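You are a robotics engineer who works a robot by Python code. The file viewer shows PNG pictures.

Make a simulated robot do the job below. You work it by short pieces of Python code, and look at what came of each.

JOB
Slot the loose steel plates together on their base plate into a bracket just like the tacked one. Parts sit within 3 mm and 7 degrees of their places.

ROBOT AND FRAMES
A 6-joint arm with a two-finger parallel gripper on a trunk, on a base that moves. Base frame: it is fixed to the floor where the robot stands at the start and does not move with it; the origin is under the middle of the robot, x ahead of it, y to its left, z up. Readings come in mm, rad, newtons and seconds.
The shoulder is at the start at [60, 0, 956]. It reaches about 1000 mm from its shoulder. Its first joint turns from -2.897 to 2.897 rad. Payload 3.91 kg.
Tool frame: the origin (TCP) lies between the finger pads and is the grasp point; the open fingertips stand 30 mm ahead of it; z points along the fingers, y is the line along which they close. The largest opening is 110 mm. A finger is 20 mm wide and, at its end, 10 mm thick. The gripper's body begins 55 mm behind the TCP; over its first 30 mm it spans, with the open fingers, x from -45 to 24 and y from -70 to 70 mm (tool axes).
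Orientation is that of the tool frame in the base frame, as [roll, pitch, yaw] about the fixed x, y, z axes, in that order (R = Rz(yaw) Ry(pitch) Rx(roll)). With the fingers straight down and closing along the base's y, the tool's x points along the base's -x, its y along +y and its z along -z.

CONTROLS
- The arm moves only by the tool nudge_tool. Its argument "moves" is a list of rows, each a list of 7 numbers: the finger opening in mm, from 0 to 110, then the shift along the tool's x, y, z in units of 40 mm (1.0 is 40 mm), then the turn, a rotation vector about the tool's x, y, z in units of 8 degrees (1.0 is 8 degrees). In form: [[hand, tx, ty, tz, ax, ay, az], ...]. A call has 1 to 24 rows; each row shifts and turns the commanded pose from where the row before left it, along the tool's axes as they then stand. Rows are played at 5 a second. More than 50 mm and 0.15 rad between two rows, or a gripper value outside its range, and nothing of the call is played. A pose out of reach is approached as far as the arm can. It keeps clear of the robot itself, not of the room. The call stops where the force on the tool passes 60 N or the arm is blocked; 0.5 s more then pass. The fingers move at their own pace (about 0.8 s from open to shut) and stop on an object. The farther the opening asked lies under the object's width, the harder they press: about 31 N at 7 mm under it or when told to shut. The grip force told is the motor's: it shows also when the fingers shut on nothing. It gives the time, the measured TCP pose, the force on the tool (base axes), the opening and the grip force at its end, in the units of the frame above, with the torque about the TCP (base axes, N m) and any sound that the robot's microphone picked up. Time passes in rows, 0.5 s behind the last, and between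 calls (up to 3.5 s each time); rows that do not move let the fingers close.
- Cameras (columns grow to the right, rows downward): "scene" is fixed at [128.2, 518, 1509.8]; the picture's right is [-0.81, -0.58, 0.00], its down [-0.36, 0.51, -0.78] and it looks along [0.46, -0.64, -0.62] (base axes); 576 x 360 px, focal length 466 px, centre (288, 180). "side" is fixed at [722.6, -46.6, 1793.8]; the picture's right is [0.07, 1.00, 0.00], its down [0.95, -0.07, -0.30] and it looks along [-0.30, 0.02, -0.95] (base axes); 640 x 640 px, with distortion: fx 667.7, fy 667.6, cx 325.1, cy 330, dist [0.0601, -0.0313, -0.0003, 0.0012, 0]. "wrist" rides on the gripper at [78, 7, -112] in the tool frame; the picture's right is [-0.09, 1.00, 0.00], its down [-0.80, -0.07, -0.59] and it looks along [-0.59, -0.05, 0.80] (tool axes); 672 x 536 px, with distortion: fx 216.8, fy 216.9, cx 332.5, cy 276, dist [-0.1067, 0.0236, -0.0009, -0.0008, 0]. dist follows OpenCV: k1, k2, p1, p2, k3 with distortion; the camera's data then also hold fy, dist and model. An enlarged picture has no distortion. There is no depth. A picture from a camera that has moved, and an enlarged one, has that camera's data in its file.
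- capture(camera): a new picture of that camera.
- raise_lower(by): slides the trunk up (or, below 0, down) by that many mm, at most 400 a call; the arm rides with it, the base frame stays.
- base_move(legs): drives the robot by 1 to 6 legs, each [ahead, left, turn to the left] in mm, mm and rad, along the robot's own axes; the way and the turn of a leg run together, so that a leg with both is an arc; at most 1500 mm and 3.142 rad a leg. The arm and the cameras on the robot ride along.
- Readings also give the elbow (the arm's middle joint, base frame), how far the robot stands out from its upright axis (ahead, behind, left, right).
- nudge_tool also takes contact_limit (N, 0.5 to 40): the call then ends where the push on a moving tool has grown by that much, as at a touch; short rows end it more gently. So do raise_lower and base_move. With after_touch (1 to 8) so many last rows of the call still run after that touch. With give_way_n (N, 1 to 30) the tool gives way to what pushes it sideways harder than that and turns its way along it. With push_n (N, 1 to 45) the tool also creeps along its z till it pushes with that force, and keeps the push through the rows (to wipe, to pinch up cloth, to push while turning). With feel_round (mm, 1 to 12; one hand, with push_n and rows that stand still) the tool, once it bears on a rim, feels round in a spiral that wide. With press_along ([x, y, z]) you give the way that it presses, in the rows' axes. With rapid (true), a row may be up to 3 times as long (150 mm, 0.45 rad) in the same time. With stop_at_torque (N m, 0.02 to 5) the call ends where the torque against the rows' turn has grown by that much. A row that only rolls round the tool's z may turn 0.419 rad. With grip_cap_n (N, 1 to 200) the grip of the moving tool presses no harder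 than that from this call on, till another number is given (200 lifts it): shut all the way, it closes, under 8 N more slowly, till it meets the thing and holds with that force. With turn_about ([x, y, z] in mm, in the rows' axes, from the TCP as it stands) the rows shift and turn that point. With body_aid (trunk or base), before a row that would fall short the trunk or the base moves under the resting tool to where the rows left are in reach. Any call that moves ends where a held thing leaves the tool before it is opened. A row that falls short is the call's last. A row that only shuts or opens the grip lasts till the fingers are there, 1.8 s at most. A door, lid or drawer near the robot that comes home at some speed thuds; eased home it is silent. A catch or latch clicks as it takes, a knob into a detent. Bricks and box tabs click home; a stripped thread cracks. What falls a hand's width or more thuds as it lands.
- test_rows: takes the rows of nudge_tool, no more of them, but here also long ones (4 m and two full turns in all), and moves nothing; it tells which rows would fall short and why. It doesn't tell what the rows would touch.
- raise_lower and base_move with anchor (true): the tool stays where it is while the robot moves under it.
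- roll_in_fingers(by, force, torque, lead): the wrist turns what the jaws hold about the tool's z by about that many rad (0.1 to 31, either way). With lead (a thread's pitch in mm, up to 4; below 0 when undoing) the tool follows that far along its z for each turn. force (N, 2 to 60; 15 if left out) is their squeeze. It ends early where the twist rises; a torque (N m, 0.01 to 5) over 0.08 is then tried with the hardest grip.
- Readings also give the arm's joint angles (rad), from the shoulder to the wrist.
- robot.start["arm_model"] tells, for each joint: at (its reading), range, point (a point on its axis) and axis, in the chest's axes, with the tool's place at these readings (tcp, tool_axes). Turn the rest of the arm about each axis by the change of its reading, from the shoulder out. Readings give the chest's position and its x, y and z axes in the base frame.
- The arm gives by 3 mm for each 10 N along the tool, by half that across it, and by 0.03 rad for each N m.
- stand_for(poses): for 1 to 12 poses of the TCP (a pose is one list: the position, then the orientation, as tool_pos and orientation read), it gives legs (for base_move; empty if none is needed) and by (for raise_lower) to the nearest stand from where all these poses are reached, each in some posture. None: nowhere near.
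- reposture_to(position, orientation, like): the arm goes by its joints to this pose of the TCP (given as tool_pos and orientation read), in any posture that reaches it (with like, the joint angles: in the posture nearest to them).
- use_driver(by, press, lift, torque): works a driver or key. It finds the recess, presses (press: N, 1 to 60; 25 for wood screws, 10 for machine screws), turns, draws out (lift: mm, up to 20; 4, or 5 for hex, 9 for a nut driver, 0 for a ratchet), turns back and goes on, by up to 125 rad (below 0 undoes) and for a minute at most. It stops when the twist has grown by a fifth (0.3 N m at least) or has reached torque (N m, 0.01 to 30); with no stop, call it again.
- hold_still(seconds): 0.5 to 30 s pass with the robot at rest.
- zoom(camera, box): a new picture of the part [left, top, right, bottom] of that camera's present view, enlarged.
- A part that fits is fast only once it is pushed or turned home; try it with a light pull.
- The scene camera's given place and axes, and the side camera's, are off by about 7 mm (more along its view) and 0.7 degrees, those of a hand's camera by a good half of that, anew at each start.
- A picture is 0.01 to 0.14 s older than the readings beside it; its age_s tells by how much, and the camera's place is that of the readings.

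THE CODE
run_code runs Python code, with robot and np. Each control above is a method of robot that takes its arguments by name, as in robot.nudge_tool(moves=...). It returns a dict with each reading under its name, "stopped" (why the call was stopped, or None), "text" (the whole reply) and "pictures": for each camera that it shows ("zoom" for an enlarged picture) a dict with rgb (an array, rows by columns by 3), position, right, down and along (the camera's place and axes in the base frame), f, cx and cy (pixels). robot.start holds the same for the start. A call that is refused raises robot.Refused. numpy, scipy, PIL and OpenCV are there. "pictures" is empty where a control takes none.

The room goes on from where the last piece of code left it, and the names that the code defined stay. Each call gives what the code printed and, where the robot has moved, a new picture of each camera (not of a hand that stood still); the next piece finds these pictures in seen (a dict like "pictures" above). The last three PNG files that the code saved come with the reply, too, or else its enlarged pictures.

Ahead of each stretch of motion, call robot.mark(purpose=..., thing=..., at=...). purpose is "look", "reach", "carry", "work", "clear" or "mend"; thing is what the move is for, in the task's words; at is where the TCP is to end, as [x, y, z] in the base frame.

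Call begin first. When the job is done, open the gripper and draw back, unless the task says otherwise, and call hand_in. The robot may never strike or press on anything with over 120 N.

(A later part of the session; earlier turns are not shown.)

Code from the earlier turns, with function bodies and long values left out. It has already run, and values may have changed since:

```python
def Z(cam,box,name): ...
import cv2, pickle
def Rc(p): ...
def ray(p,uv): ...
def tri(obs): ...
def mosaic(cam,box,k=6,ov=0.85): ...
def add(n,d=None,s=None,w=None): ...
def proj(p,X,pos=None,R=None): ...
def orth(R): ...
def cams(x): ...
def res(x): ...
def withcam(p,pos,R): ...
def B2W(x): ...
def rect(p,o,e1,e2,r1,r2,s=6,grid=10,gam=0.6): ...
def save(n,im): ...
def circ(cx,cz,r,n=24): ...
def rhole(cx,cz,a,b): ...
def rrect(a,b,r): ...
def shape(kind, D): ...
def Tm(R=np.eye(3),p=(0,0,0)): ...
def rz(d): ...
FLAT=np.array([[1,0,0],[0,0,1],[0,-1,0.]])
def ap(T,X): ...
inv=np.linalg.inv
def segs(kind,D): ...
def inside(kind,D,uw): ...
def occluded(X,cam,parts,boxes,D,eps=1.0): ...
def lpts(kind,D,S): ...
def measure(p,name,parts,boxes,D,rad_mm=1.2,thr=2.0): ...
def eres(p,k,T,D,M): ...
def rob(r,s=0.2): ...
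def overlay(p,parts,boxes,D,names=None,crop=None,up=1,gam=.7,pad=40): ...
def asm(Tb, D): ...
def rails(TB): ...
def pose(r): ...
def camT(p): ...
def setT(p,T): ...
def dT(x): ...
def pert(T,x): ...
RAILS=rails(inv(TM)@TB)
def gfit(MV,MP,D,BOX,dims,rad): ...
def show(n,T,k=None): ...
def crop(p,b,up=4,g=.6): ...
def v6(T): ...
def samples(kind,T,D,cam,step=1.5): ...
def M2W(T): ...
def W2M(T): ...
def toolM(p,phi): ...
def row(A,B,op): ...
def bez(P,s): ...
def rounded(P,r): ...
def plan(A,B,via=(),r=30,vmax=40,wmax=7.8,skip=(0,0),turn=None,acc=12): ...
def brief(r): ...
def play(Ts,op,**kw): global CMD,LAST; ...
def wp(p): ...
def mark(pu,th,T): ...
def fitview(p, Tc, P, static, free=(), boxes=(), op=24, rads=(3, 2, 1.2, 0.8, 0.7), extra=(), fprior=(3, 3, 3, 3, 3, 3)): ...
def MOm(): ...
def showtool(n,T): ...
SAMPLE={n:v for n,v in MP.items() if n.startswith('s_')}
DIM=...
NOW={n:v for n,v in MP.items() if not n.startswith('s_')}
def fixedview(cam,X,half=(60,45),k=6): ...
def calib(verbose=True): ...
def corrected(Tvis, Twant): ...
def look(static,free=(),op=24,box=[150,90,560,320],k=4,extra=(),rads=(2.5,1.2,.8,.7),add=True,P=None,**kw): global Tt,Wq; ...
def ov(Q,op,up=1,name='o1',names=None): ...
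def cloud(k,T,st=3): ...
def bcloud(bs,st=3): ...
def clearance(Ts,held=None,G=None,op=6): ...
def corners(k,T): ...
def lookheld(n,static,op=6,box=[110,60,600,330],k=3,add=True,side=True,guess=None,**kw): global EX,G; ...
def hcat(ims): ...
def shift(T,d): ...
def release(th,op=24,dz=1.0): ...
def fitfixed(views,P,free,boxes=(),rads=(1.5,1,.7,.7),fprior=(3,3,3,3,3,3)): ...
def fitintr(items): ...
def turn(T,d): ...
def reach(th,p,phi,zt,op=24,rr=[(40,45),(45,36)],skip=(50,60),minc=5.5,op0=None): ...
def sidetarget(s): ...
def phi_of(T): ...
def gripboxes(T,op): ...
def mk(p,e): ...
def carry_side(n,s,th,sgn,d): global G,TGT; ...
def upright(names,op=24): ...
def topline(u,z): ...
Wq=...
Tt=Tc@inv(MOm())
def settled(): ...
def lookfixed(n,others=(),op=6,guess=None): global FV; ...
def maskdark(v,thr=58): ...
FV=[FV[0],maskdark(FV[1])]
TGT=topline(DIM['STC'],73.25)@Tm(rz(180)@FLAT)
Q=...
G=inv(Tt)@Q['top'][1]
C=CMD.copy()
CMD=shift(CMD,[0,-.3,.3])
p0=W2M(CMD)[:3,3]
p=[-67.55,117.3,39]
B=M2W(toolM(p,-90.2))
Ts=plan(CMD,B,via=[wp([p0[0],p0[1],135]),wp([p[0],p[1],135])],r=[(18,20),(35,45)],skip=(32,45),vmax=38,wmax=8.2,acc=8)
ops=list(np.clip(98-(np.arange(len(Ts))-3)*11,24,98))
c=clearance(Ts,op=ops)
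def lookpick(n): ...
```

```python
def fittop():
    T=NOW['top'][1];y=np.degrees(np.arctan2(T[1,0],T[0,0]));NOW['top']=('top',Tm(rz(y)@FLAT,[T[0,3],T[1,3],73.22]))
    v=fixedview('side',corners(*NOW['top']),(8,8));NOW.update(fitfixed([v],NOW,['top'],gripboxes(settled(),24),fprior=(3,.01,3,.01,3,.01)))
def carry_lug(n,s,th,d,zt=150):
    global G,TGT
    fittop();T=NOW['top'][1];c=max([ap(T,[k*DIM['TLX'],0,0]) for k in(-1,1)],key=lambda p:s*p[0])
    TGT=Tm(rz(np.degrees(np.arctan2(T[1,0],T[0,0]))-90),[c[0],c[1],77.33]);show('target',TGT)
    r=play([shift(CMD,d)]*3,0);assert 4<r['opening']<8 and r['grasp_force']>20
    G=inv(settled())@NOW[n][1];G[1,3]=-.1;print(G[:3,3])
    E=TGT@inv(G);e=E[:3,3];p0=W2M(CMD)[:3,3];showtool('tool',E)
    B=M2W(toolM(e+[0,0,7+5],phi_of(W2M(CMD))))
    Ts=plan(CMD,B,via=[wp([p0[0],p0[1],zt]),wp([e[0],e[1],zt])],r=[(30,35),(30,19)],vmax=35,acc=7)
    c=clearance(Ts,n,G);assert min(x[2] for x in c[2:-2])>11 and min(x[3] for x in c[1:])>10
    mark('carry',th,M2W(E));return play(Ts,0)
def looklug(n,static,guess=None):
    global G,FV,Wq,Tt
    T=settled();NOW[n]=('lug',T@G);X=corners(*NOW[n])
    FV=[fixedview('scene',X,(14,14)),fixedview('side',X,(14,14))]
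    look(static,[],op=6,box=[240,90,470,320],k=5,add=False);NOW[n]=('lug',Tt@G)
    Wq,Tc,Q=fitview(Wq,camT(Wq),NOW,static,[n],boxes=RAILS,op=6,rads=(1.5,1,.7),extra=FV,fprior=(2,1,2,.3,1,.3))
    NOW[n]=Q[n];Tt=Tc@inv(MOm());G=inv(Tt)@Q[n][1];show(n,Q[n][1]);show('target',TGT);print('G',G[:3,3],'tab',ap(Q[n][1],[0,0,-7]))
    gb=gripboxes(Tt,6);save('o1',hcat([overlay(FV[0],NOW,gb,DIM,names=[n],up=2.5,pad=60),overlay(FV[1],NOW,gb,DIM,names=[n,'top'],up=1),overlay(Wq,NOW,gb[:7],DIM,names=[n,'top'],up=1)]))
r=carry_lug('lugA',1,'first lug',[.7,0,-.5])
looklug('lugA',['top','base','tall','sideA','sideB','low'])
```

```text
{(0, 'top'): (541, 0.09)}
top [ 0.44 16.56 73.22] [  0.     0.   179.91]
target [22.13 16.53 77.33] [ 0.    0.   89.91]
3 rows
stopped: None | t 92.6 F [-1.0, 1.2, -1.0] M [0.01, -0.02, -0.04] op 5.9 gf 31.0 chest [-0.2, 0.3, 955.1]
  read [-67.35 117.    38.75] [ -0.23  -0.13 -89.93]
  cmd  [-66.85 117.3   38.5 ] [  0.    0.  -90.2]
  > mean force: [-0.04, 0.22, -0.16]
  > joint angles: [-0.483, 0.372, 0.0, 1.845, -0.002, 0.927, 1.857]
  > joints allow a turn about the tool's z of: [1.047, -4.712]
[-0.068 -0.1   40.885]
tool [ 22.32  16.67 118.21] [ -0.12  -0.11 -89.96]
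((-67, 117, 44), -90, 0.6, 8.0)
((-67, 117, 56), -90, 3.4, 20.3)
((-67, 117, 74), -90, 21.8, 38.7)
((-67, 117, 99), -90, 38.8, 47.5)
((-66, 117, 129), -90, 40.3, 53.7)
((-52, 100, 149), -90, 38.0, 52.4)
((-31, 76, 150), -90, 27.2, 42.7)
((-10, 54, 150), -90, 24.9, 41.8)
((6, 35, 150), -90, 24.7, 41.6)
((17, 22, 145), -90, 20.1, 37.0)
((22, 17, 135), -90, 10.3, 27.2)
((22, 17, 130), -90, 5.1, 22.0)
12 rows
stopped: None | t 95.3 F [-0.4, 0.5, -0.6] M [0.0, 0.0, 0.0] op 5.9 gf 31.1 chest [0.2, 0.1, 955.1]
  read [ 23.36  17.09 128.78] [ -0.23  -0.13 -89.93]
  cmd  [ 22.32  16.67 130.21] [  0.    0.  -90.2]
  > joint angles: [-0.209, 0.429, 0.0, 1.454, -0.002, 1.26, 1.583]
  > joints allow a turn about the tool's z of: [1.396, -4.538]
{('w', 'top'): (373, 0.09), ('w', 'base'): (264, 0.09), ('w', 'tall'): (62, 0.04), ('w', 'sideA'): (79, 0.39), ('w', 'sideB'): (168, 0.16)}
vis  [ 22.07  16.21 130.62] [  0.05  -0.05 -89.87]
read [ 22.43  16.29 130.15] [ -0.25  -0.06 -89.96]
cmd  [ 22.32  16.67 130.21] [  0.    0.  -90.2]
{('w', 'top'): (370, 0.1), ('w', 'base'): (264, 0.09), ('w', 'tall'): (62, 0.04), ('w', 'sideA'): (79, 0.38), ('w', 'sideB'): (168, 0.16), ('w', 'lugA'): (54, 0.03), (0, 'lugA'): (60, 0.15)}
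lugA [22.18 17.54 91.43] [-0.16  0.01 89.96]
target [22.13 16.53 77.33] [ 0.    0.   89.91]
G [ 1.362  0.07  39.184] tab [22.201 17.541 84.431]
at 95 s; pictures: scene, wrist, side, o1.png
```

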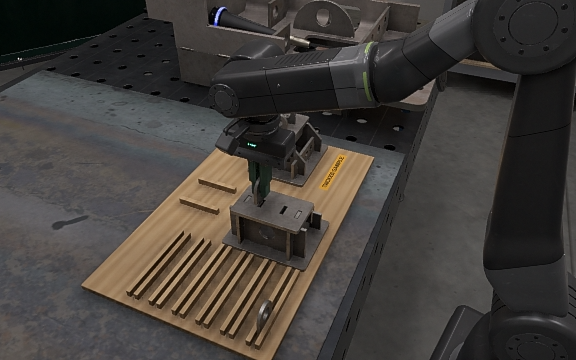

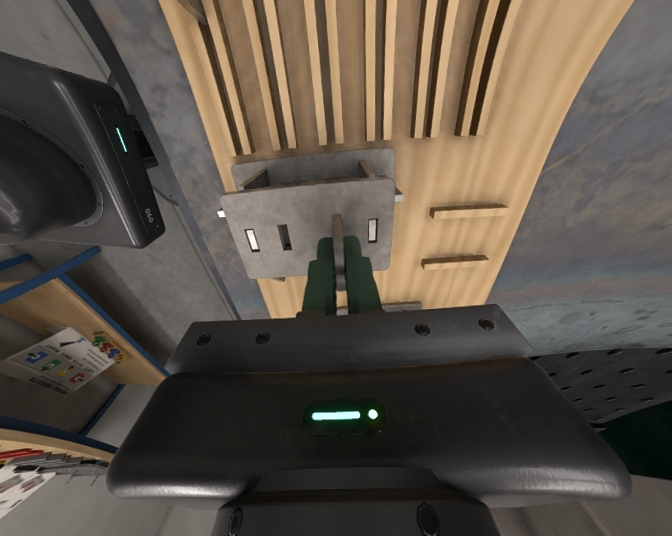

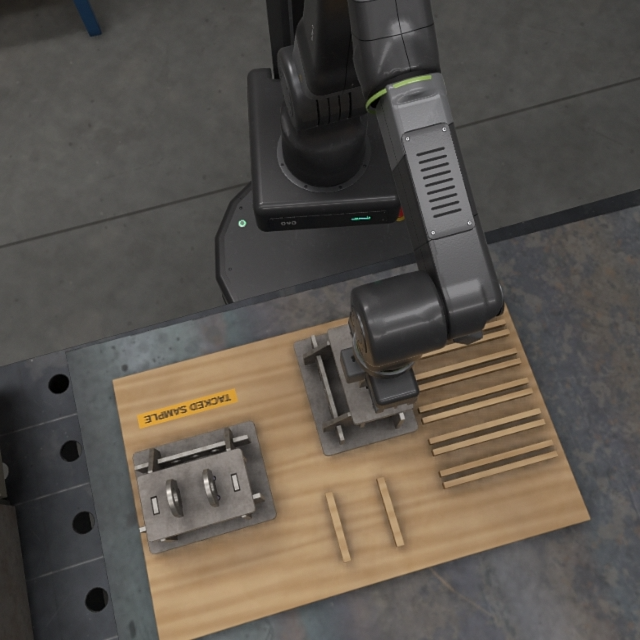

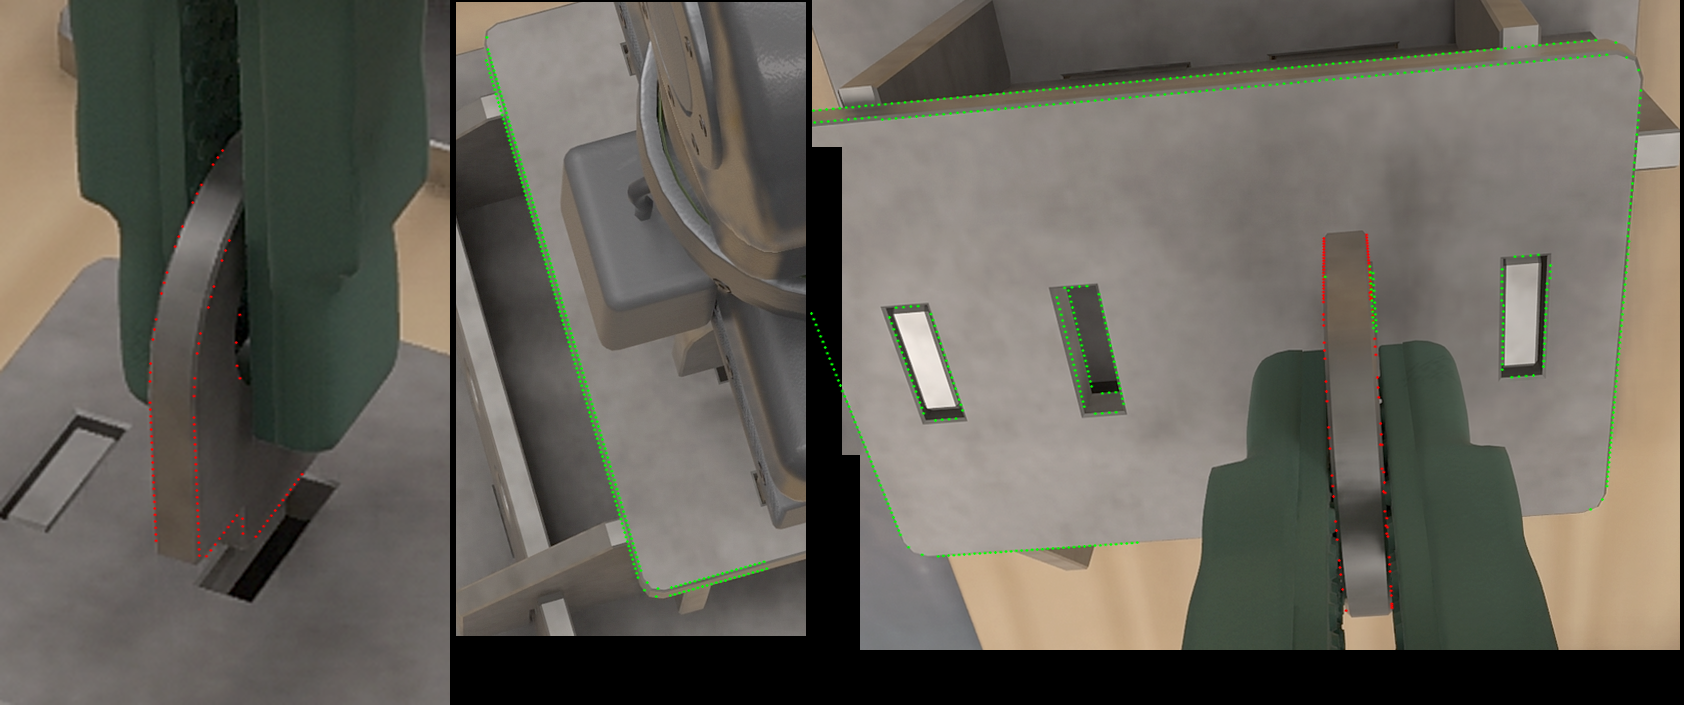

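```python
G[:3,3]=[.8,.05,40.5]
C=CMD.copy();mark('work','first lug',shift(C,[0,-.4,-12.8]))
r=play([shift(C,[-.1,-.4,-z]) for z in(2,4,5.5,7,9,11,12.8,14)],0,contact_limit=8)
looklug('lugA',['top','base','tall','sideB','low'])
```

```text
8 rows
stopped: None | t 97.1 F [1.1, -0.1, -0.4] M [0.02, 0.0, -0.02] op 5.9 gf 31.1 chest [0.1, 0.1, 955.2]
  read [ 22.13  15.52 116.3 ] [ -0.23  -0.13 -89.93]
  cmd  [ 22.22  16.27 116.21] [  0.    0.  -90.2]
  > joint angles: [-0.208, 0.442, 0.0, 1.477, -0.002, 1.225, 1.581]
  > joints allow a turn about the tool's z of: [1.396, -4.538]
{('w', 'top'): (329, 0.11), ('w', 'base'): (253, 0.09), ('w', 'tall'): (61, 0.05), ('w', 'sideB'): (162, 0.22)}
vis  [ 21.5   16.06 117.08] [  0.07  -0.03 -89.87]
read [ 23.07  15.59 116.  ] [ -0.19   0.   -89.89]
cmd  [ 22.22  16.27 116.21] [  0.    0.  -90.2]
{('w', 'top'): (331, 0.11), ('w', 'base'): (252, 0.09), ('w', 'tall'): (61, 0.04), ('w', 'sideB'): (162, 0.22), ('w', 'lugA'): (49, 0.06), (0, 'lugA'): (48, 0.17)}
lugA [21.61 17.14 77.98] [-0.18  0.14 89.97]
target [22.13 16.53 77.33] [ 0.    0.   89.91]
G [ 1.1    0.07  39.105] tab [21.634 17.127 70.98 ]
at 97 s; pictures: scene, wrist, side, o1.png
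```

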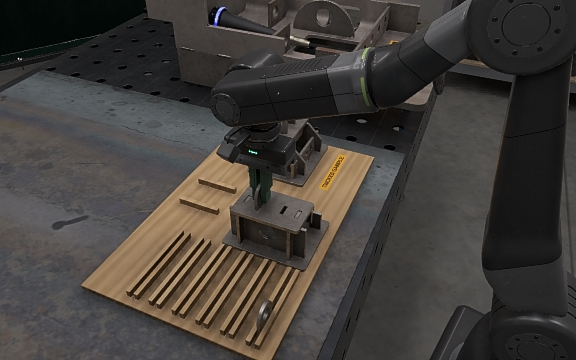

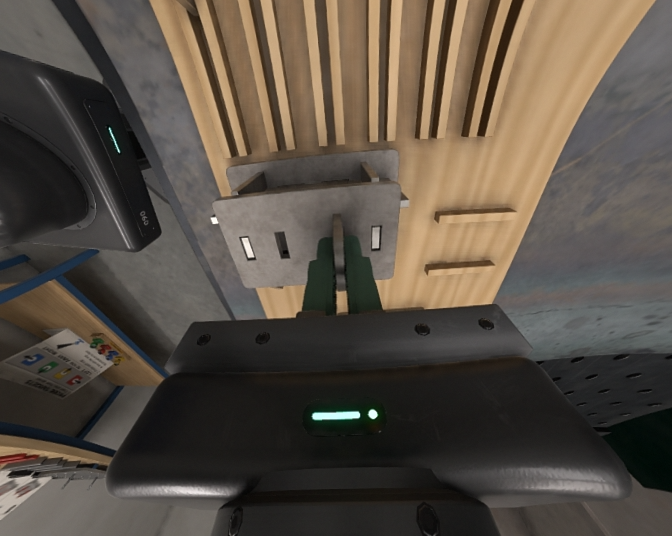

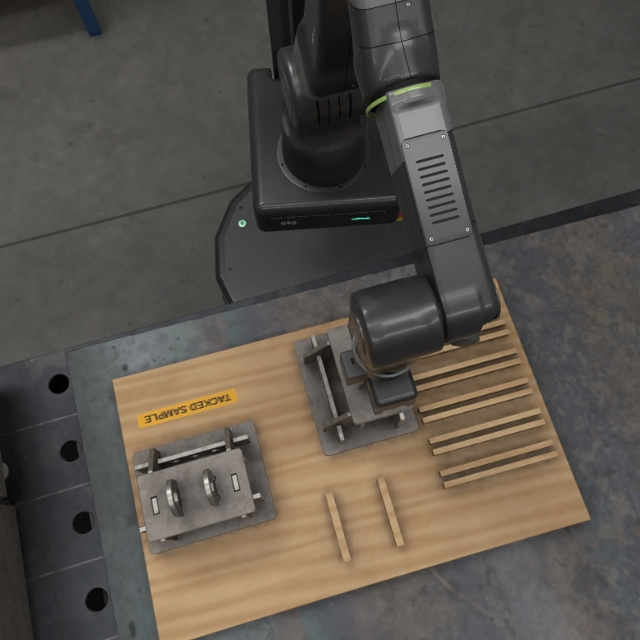

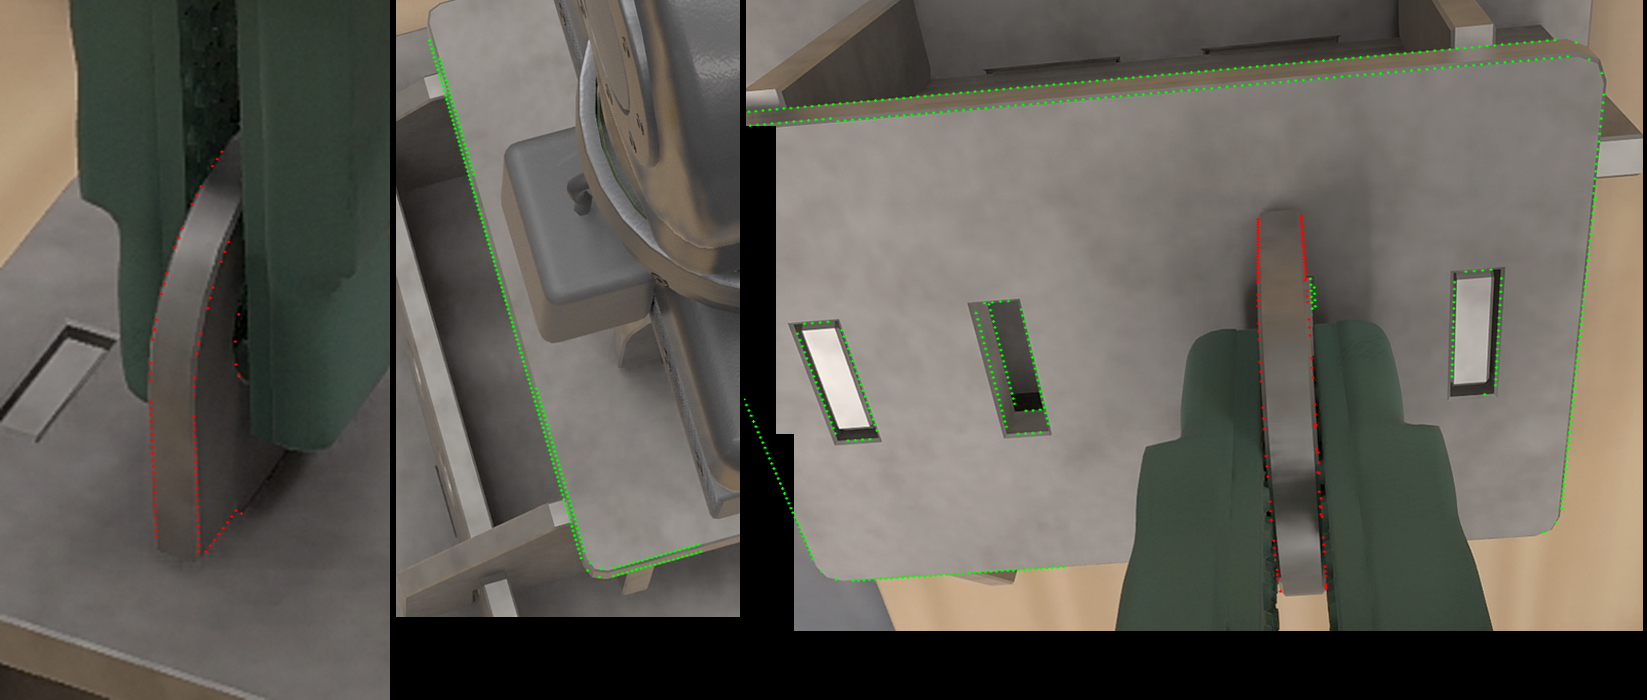

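```python
r=release('first lug',dz=0)
r=reach('second lug',[-67.2,190.8,38.6],-90.2,168,rr=[(30,50),(70,75)],skip=(0,0),minc=2)
lookpick('lugB')
```

```text
3 rows
stopped: None | t 98.3 F [0.6, -0.2, -0.6] M [-0.02, 0.0, -0.01] op 24.0 gf 0.0 chest [0.1, 0.1, 955.1]
  read [ 21.59  15.32 116.  ] [ -0.23  -0.13 -89.93]
  cmd  [ 22.22  16.27 116.21] [  0.    0.  -90.2]
  > mean force: [0.19, 0.26, 0.16]
  > joint angles: [-0.208, 0.443, 0.0, 1.477, -0.002, 1.223, 1.581]
  > joints allow a turn about the tool's z of: [1.396, -4.538]
((22, 16, 123), -90, None, 8.3)
((22, 16, 138), -90, None, 8.3)
((18, 24, 158), -90, None, 6.9)
((5, 51, 168), -90, None, 19.7)
((-12, 83, 168), -90, None, 43.9)
((-29, 116, 168), -90, None, 76.7)
((-45, 148, 166), -90, None, 93.9)
((-60, 177, 148), -90, None, 71.8)
((-66, 189, 115), -90, None, 39.5)
((-67, 191, 83), -90, None, 11.6)
((-67, 191, 60), -90, None, 8.7)
((-67, 191, 45), -90, None, 8.6)
((-67, 191, 39), -90, None, 2.8)
13 rows
stopped: None | t 101.2 F [-0.1, -0.8, 0.3] M [0.02, 0.0, -0.01] op 24.0 gf 0.0 chest [-0.2, 0.6, 955.1]
  read [-68.39 190.25  38.93] [ -0.12  -0.13 -89.99]
  cmd  [-67.2 190.8  38.6] [  0.    0.  -90.2]
  > joint angles: [-0.668, 0.4, 0.0, 1.803, 0.0, 0.942, 2.042]
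  > joints allow a turn about the tool's z of: [0.873, -5.061]
settled [-67.81 190.6   39.59] [ -0.21  -0.05 -89.88]
at 101 s; pictures: scene, wrist, side, o1.png
```

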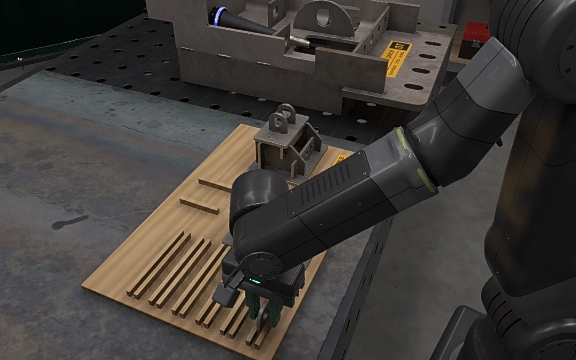

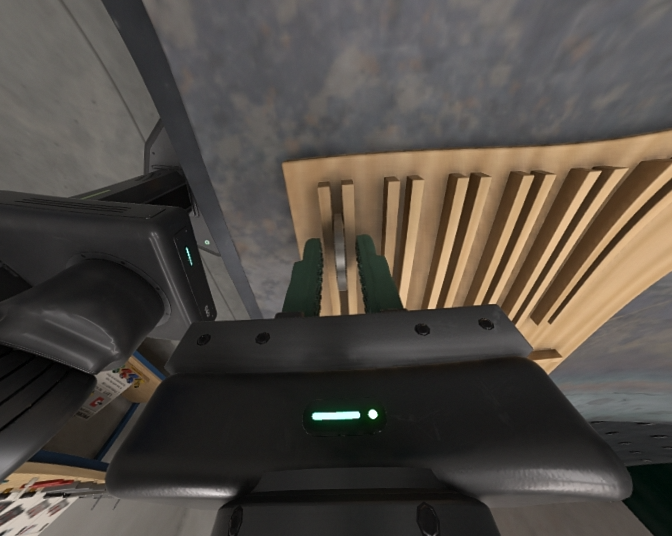

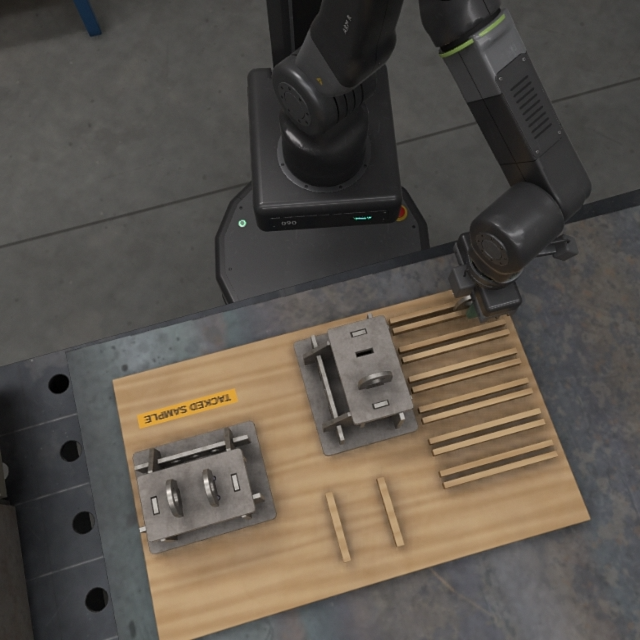

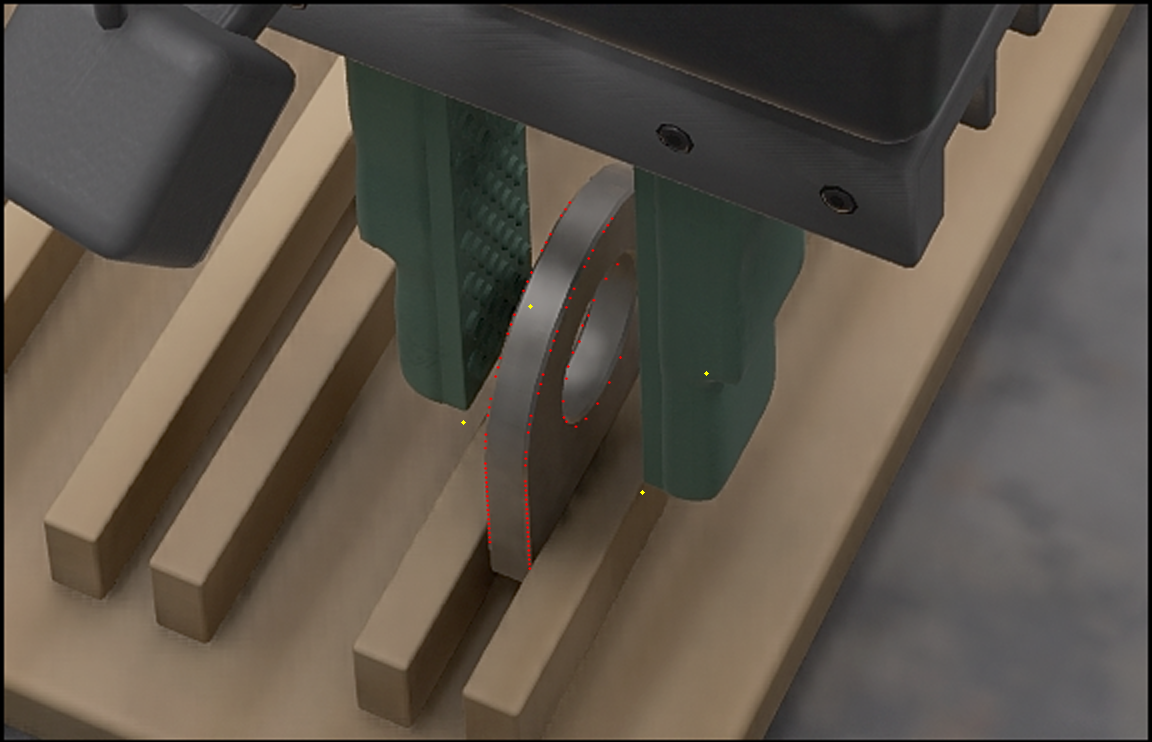

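```python
r=carry_lug('lugB',-1,'second lug',[.2,.3,-.3])
looklug('lugB',['top','base','tall','sideB','low','lugA'])
```

```text
{(0, 'top'): (503, 0.09)}
top [ 0.48 16.56 73.22] [  0.     0.   179.91]
target [-21.21  16.6   77.33] [ 0.    0.   89.91]
3 rows
stopped: None | t 102.6 F [1.2, 0.3, 1.3] M [-0.02, 0.01, 0.02] op 6.1 gf 30.7 chest [-0.3, 0.6, 955.1]
  read [-68.49 191.28  38.63] [ -0.06  -0.13 -89.99]
  cmd  [-67.  191.1  38.3] [  0.    0.  -90.2]
  > mean force: [0.05, 0.11, -0.29]
  > joint angles: [-0.668, 0.401, 0.0, 1.801, 0.0, 0.941, 2.044]
  > joints allow a turn about the tool's z of: [0.873, -5.061]
[-0.497 -0.1   40.993]
tool [-21.    17.17 118.32] [ -0.15  -0.11 -89.98]
((-67, 191, 44), -90, 0.5, 8.3)
((-67, 191, 57), -90, 4.4, 21.4)
((-67, 191, 77), -90, 23.8, 40.8)
((-67, 191, 102), -90, 49.5, 66.5)
((-66, 189, 134), -90, 81.2, 98.2)
((-59, 163, 150), -90, 90.1, 104.2)
((-51, 131, 150), -90, 61.7, 76.5)
((-43, 99, 150), -90, 38.1, 52.8)
((-35, 68, 150), -90, 24.9, 41.8)
((-28, 44, 150), -90, 24.7, 31.5)
((-23, 25, 146), -90, 20.7, 23.8)
((-21, 18, 136), -90, 10.8, 17.4)
((-21, 17, 130), -90, 5.1, 16.5)
13 rows
stopped: None | t 105.7 F [0.1, 0.2, -0.9] M [-0.01, -0.01, -0.02] op 6.1 gf 30.8 chest [-0.1, 0.1, 955.1]
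  read [-21.13  16.38 131.18] [ -0.12  -0.13 -89.99]
  cmd  [-21.    17.17 130.32] [  0.    0.  -90.2]
  > joint angles: [-0.211, 0.335, 0.0, 1.576, -0.002, 1.234, 1.585]
  > joints allow a turn about the tool's z of: [1.396, -4.538]
{('w', 'top'): (371, 0.08), ('w', 'base'): (271, 0.08), ('w', 'tall'): (72, 0.03), ('w', 'sideB'): (77, 0.4), ('w', 'lugA'): (103, 0.18)}
vis  [-21.59  15.95 132.25] [ -0.21  -0.12 -89.93]
read [-20.88  16.78 132.38] [ -0.26  -0.15 -89.94]
cmd  [-21.    17.17 130.32] [  0.    0.  -90.2]
{('w', 'top'): (369, 0.08), ('w', 'base'): (271, 0.08), ('w', 'tall'): (72, 0.03), ('w', 'sideB'): (77, 0.4), ('w', 'lugA'): (103, 0.18), ('w', 'lugB'): (53, 0.06), (0, 'lugB'): (50, 0.22)}
lugB [-21.75  15.59  92.11] [ 0.08  0.13 89.82]
target [-21.21  16.6   77.33] [ 0.    0.   89.91]
G [-0.278  0.001 40.136] tab [-21.759  15.576  85.11 ]
at 106 s; pictures: scene, wrist, side
```

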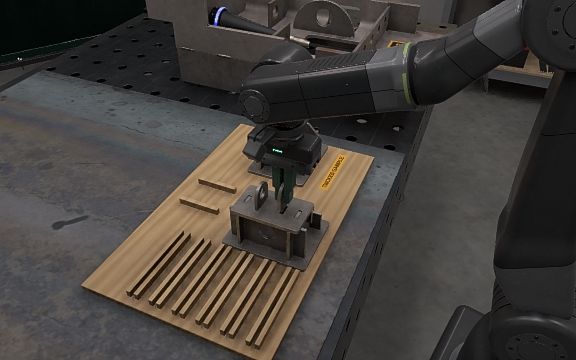

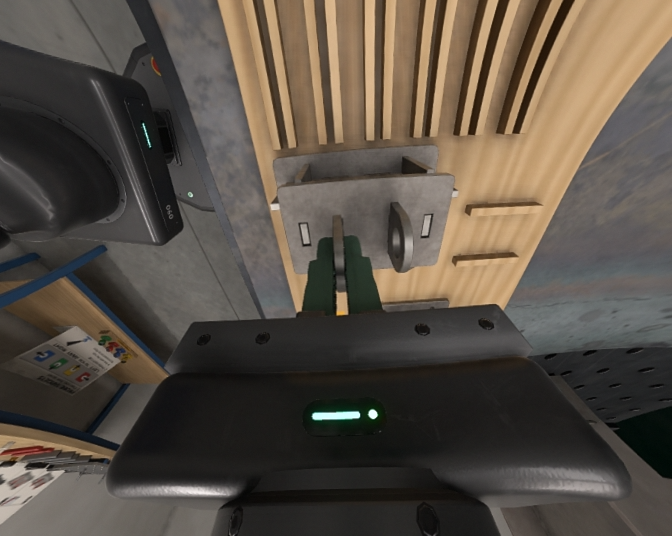

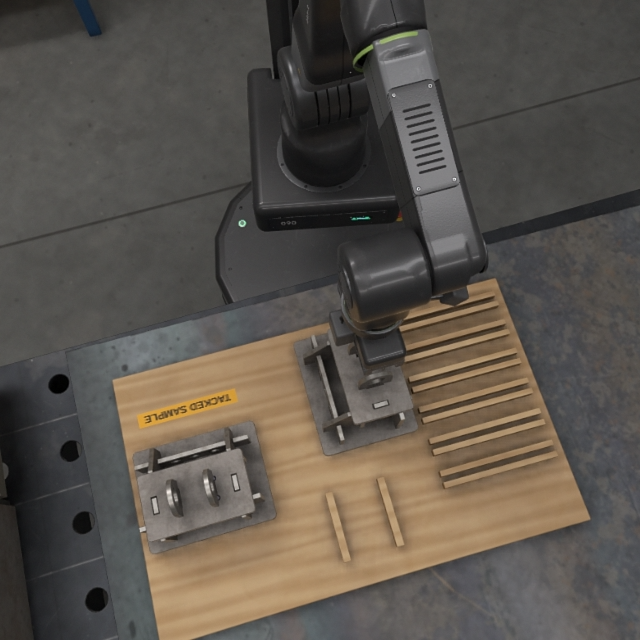

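```python
C=CMD.copy();mark('work','second lug',shift(C,[.5,.7,-14.3]))
r=play([shift(C,[.55,.7,-z]) for z in(2,4,5.7,7.2,9,11,13.2,15)],0,contact_limit=8)
looklug('lugB',['top','base','tall','low','lugA'])
```

```text
8 rows
stopped: None | t 107.5 F [0.3, -0.4, 3.0] M [-0.01, 0.02, 0.01] op 6.1 gf 31.0 chest [-0.2, 0.0, 955.2]
  read [-20.42  16.94 116.62] [ -0.06  -0.13 -89.99]
  cmd  [-20.45  17.87 115.32] [  0.    0.  -90.2]
  > joint angles: [-0.213, 0.351, 0.0, 1.6, -0.003, 1.19, 1.587]
  > joints allow a turn about the tool's z of: [1.396, -4.538]
{('w', 'top'): (349, 0.07), ('w', 'base'): (269, 0.09), ('w', 'tall'): (72, 0.1), ('w', 'lugA'): (105, 0.21)}
vis  [-21.4   16.96 116.74] [ -0.12  -0.09 -89.95]
read [-21.44  17.02 117.58] [ -0.09  -0.21 -89.97]
cmd  [-20.45  17.87 115.32] [  0.    0.  -90.2]
{('w', 'top'): (349, 0.07), ('w', 'base'): (269, 0.09), ('w', 'tall'): (72, 0.1), ('w', 'lugA'): (105, 0.22), ('w', 'lugB'): (52, 0.07), (0, 'lugB'): (47, 0.16)}
lugB [-21.47  16.49  77.26] [ 0.01  0.07 89.82]
target [-21.21  16.6   77.33] [ 0.    0.   89.91]
G [-0.402  0.025 39.463] tab [-21.469  16.485  70.264]
at 108 s; pictures: scene, wrist, side
```

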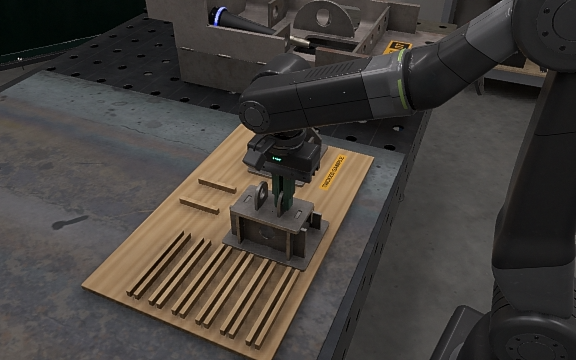

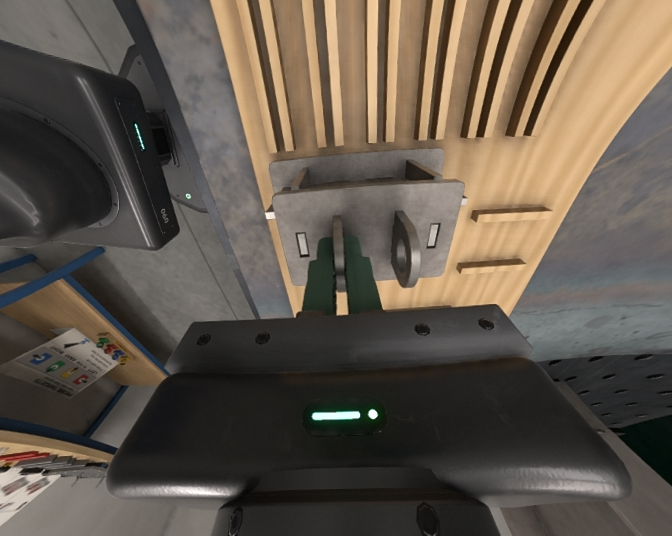

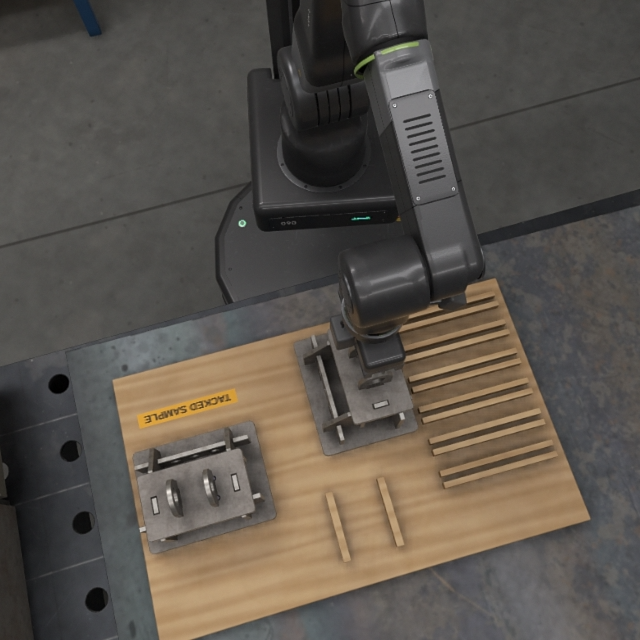

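```python
r=release('second lug',op=20,dz=.7)
p0=W2M(CMD)[:3,3];B=M2W(toolM([-90,0,290],-90.2))
Ts=plan(CMD,B,via=[wp([p0[0],p0[1],235])],r=[(50,50)],vmax=38,acc=8)
ops=[20 if W2M(T)[2,3]<185 else 110 for T in Ts]
c=clearance(Ts,op=ops);assert min(x[3] for x in c)>5
mark('clear','bracket',B);r=play(Ts,ops)
```

```text
3 rows
stopped: None | t 108.7 F [0.1, -0.2, -0.5] M [0.02, -0.01, 0.02] op 20.1 gf 0.2 chest [-0.1, 0.1, 955.1]
  read [-21.47  17.25 117.11] [ -0.06  -0.13 -89.99]
  cmd  [-20.45  17.87 116.02] [  0.    0.  -90.2]
  > mean force: [-0.01, -0.23, 0.38]
  > joint angles: [-0.213, 0.353, 0.0, 1.6, -0.002, 1.19, 1.587]
  > joints allow a turn about the tool's z of: [1.396, -4.538]
((-20, 18, 122), -90, None, 6.0)
((-20, 18, 136), -90, None, 6.0)
((-20, 18, 156), -90, None, 6.6)
((-20, 18, 184), -90, None, 30.4)
((-25, 17, 217), -90, None, 62.4)
((-40, 13, 246), -90, None, 91.9)
((-59, 8, 266), -90, None, 111.4)
((-75, 4, 278), -90, None, 124.1)
((-85, 1, 286), -90, None, 132.4)
((-90, 0, 290), -90, None, 136.2)
10 rows
stopped: None | t 111.3 F [0.0, 0.6, 0.3] M [-0.02, -0.01, -0.01] op 110.0 gf 0.0 chest [-0.5, 0.0, 955.1]
  read [-89.96  -0.84 291.41] [  0.18  -0.19 -89.99]
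  cmd  [-90.   0. 290.] [  0.    0.  -90.2]
  > joint angles: [-0.162, 0.084, 0.0, 1.393, -0.002, 1.662, 1.536]
  > joints allow a turn about the tool's z of: [1.396, -4.538]
at 111 s; pictures: scene, wrist, side
```

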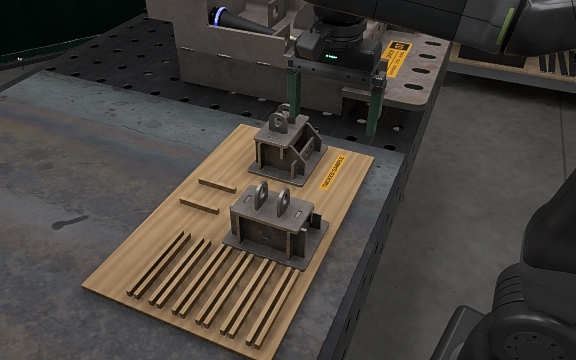

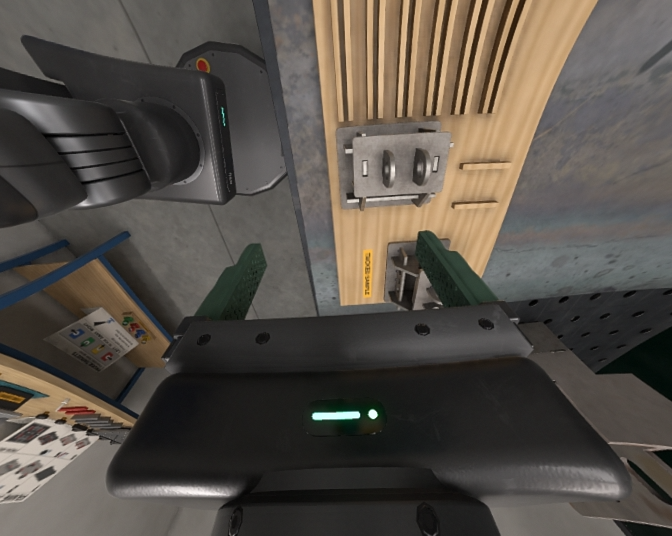

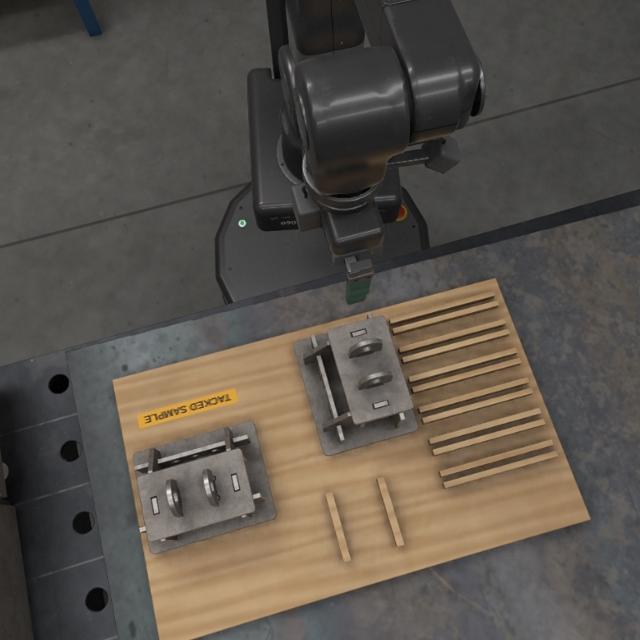

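```python
X=np.vstack([corners(*v) for v in {**NOW,**SAMPLE}.values()])
FV=[fixedview('scene',X,(6,6)),fixedview('side',X,(6,6))]
F=fitfixed(FV,NOW,list(NOW),gripboxes(settled(),110)+RAILS,rads=(1.2,.7,.7))
def frame(T,add=0): return Tm(rz(np.degrees(np.arctan2(T[1,0],T[0,0]))+add),T[:3,3])
Fb,Fs=frame(F['base'][1]),frame(SAMPLE['s_base'][1])
for n in F:
    if n=='base': continue
    a=inv(Fb)@F[n][1];b=inv(Fs)@SAMPLE['s_'+n][1]
    ang=max(np.degrees(np.arccos(min(1,abs(a[:3,i]@b[:3,i])))) for i in range(3))
    print(n,'offset',(a[:3,3]-b[:3,3]).round(2),'angle',round(ang,2),'same way round' if a[:3,0]@b[:3,0]>0 else 'half turn')
save('fin',hcat([crop(FV[0],[0,0,5000,5000],1,.7),crop(FV[1],[0,0,5000,5000],.6,.7)]))
```

```text
{(0, 'base'): (363, 0.07), (0, 'top'): (441, 0.07), (0, 'tall'): (243, 0.05), (0, 'sideA'): (140, 0.12), (0, 'sideB'): (164, 0.13), (0, 'low'): (85, 0.08), (0, 'bar'): (41, 0.12), (0, 'lugA'): (118, 0.1), (0, 'lugB'): (119, 0.11), (1, 'base'): (431, 0.07), (1, 'top'): (473, 0.08), (1, 'tall'): (127, 0.19), (1, 'sideA'): (159, 0.16), (1, 'sideB'): (160, 0.15), (1, 'low'): (347, 0.03), (1, 'bar'): (20, 0.2), (1, 'lugA'): (118, 0.09), (1, 'lugB'): (123, 0.08)}
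base [-0.11 -0.03 -3.93] [-0.14 -0.1   0.24]
top [ 0.49 16.59 73.15] [  0.07   0.1  179.95]
tall [ 0.18 39.34  0.08] [ 0.   -0.04 -0.07]
sideA [49.07 -0.45 -0.55] [ -0.26   0.09 -90.31]
sideB [-49.07  -0.12  -0.62] [ -0.04   0.27 -90.08]
low [  0.44 -39.92   0.49] [  0.14   0.36 179.85]
bar [-1.18 -8.73 42.61] [  0.11  -0.47 178.78]
lugA [21.83 16.72 77.04] [ 0.09 -0.15 89.96]
lugB [-21.22  16.81  77.07] [ 0.1  -0.02 89.92]
top offset [ 0.62 -1.28 -0.27] angle 0.26 half turn
tall offset [ 0.47 -0.3  -0.1 ] angle 0.3 same way round
sideA offset [-0.13 -0.77 -0.92] angle 0.61 same way round
sideB offset [ 0.51 -0.   -0.93] angle 0.39 same way round
low offset [ 0.31 -0.44  0.31] angle 0.51 half turn
bar offset [-1.28  1.09  2.79] angle 1.55 half turn
lugA offset [ 0.17 -1.28 -0.51] angle 0.34 same way round
lugB offset [ 0.63 -1.04 -0.44] angle 0.29 same way round
at 111 s; pictures: fin.png
```

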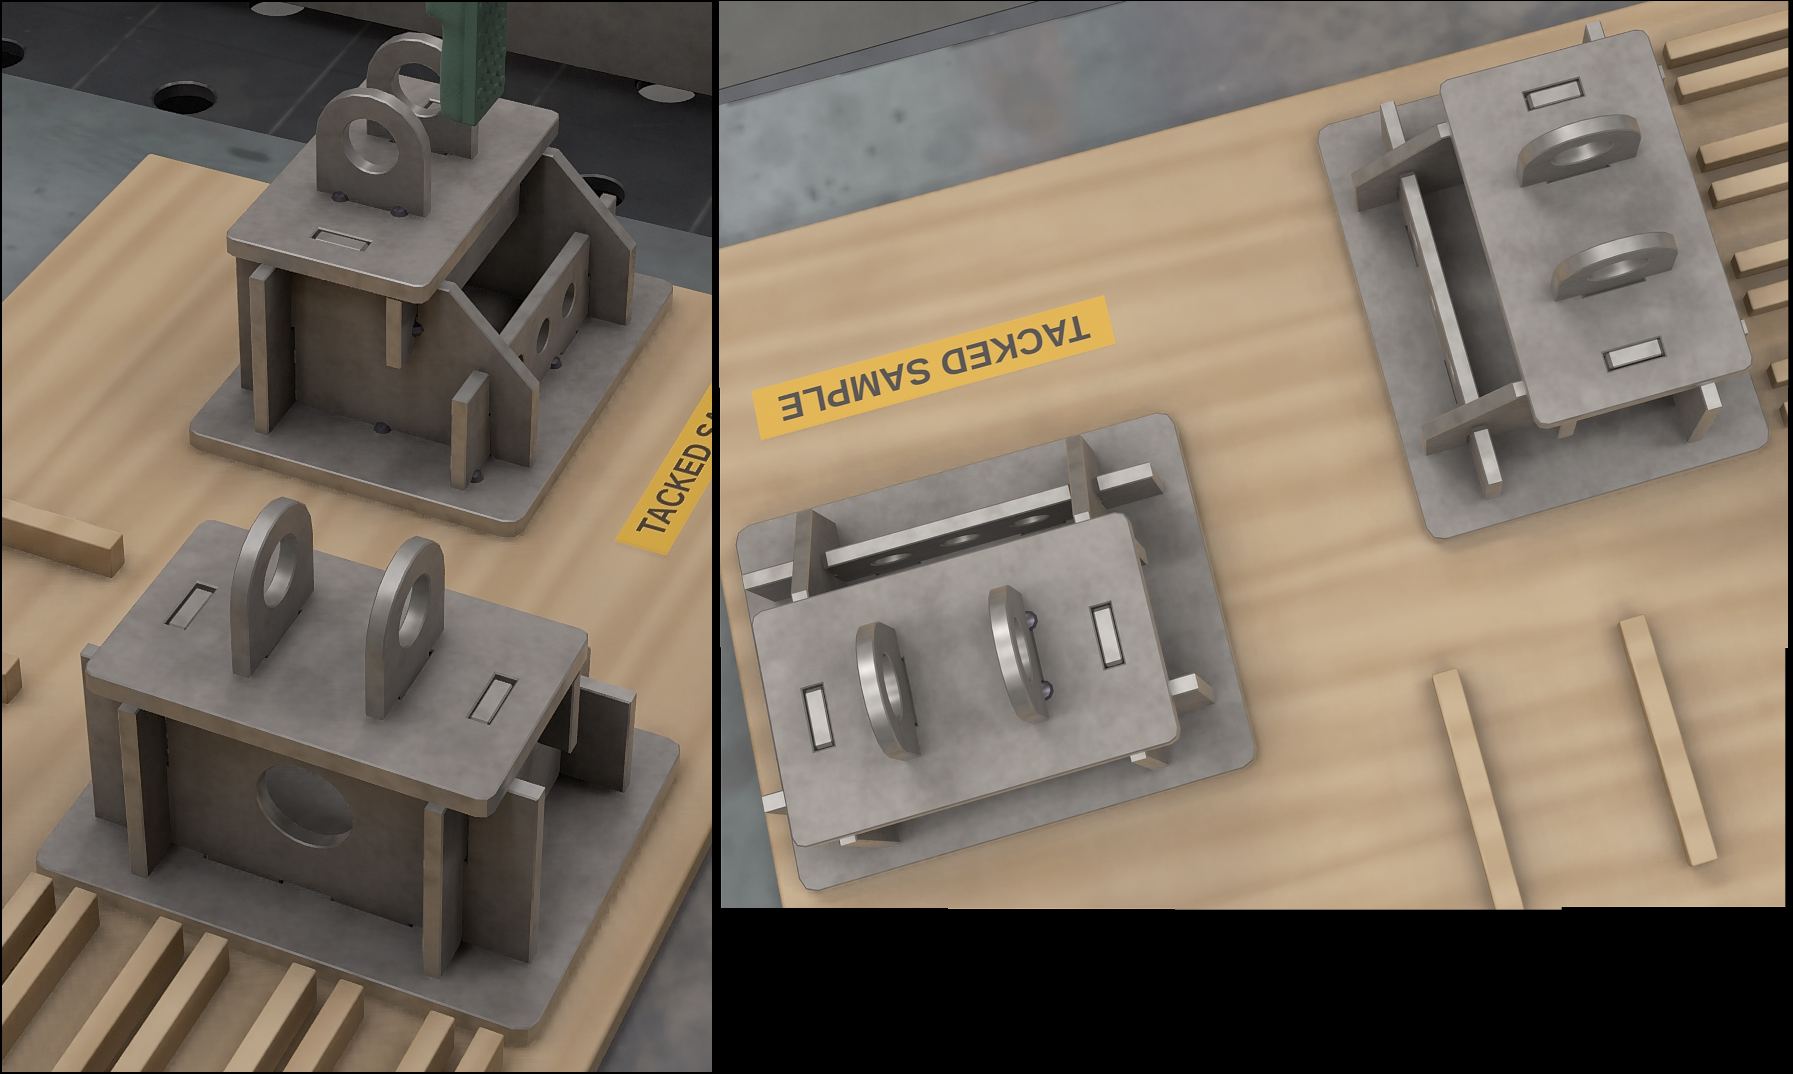

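```python
Pp=dict(F);Pp['bar']=NOW['bar'];show('bar',NOW['bar'][1]);ims=[]
for v,x in zip(FV,(-65,65)):
    u=proj(v,np.array([x,-10.8,50.]));b=[int(u[0]-55),int(u[1]-55),int(u[0]+55),int(u[1]+55)]
    for P_ in(Pp,F):
        im=overlay(v,P_,[],DIM,names=['bar'],crop=b,up=4)
        for y in(-3,3):
            q=(proj(v,ap(P_['bar'][1],[-np.sign(x)*DIM['BL'],y,0]))-b[:2])*4;cv2.circle(im,(int(q[0]),int(q[1])),3,(0,255,255),-1)
        ims.append(im)
save('o3',hcat(ims));print('top underside',F['top'][1][2,3]-DIM['PT']/2,'bar height',DIM['BH'])
```

```text
bar [  0.03 -10.83  39.7 ] [  0.05  -0.2  179.78]
top underside 69.10864269330575 bar height 29.231020841569705
at 111 s; pictures: o3.png
```

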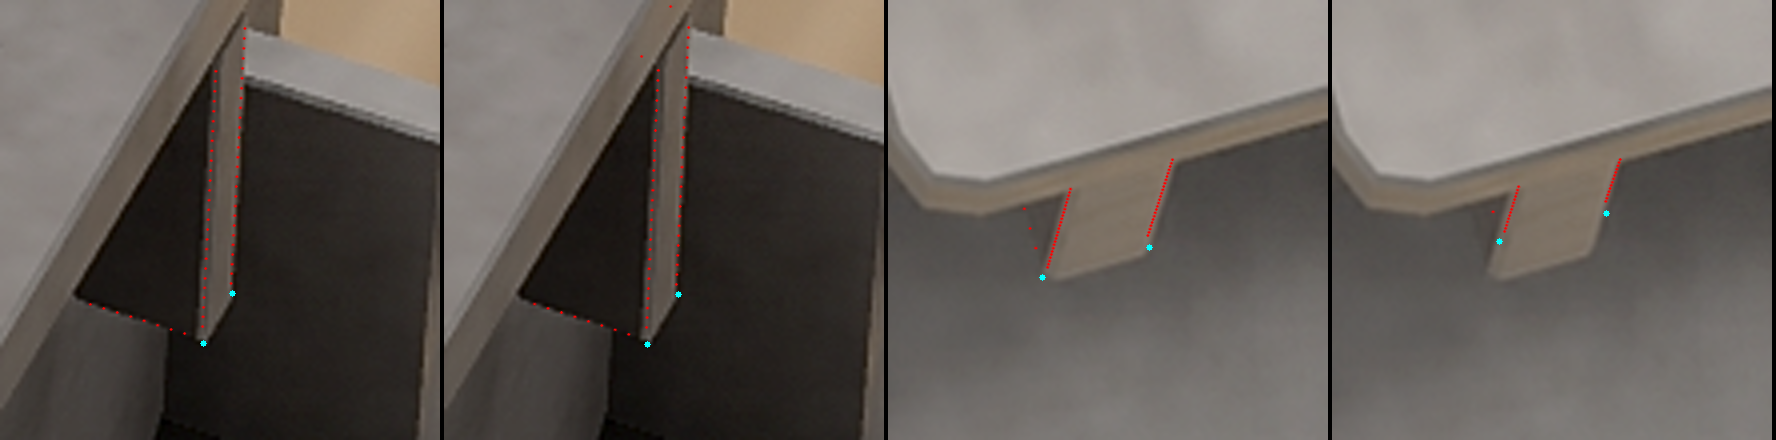

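Request:
hand_in()

```text
Handed in.
```

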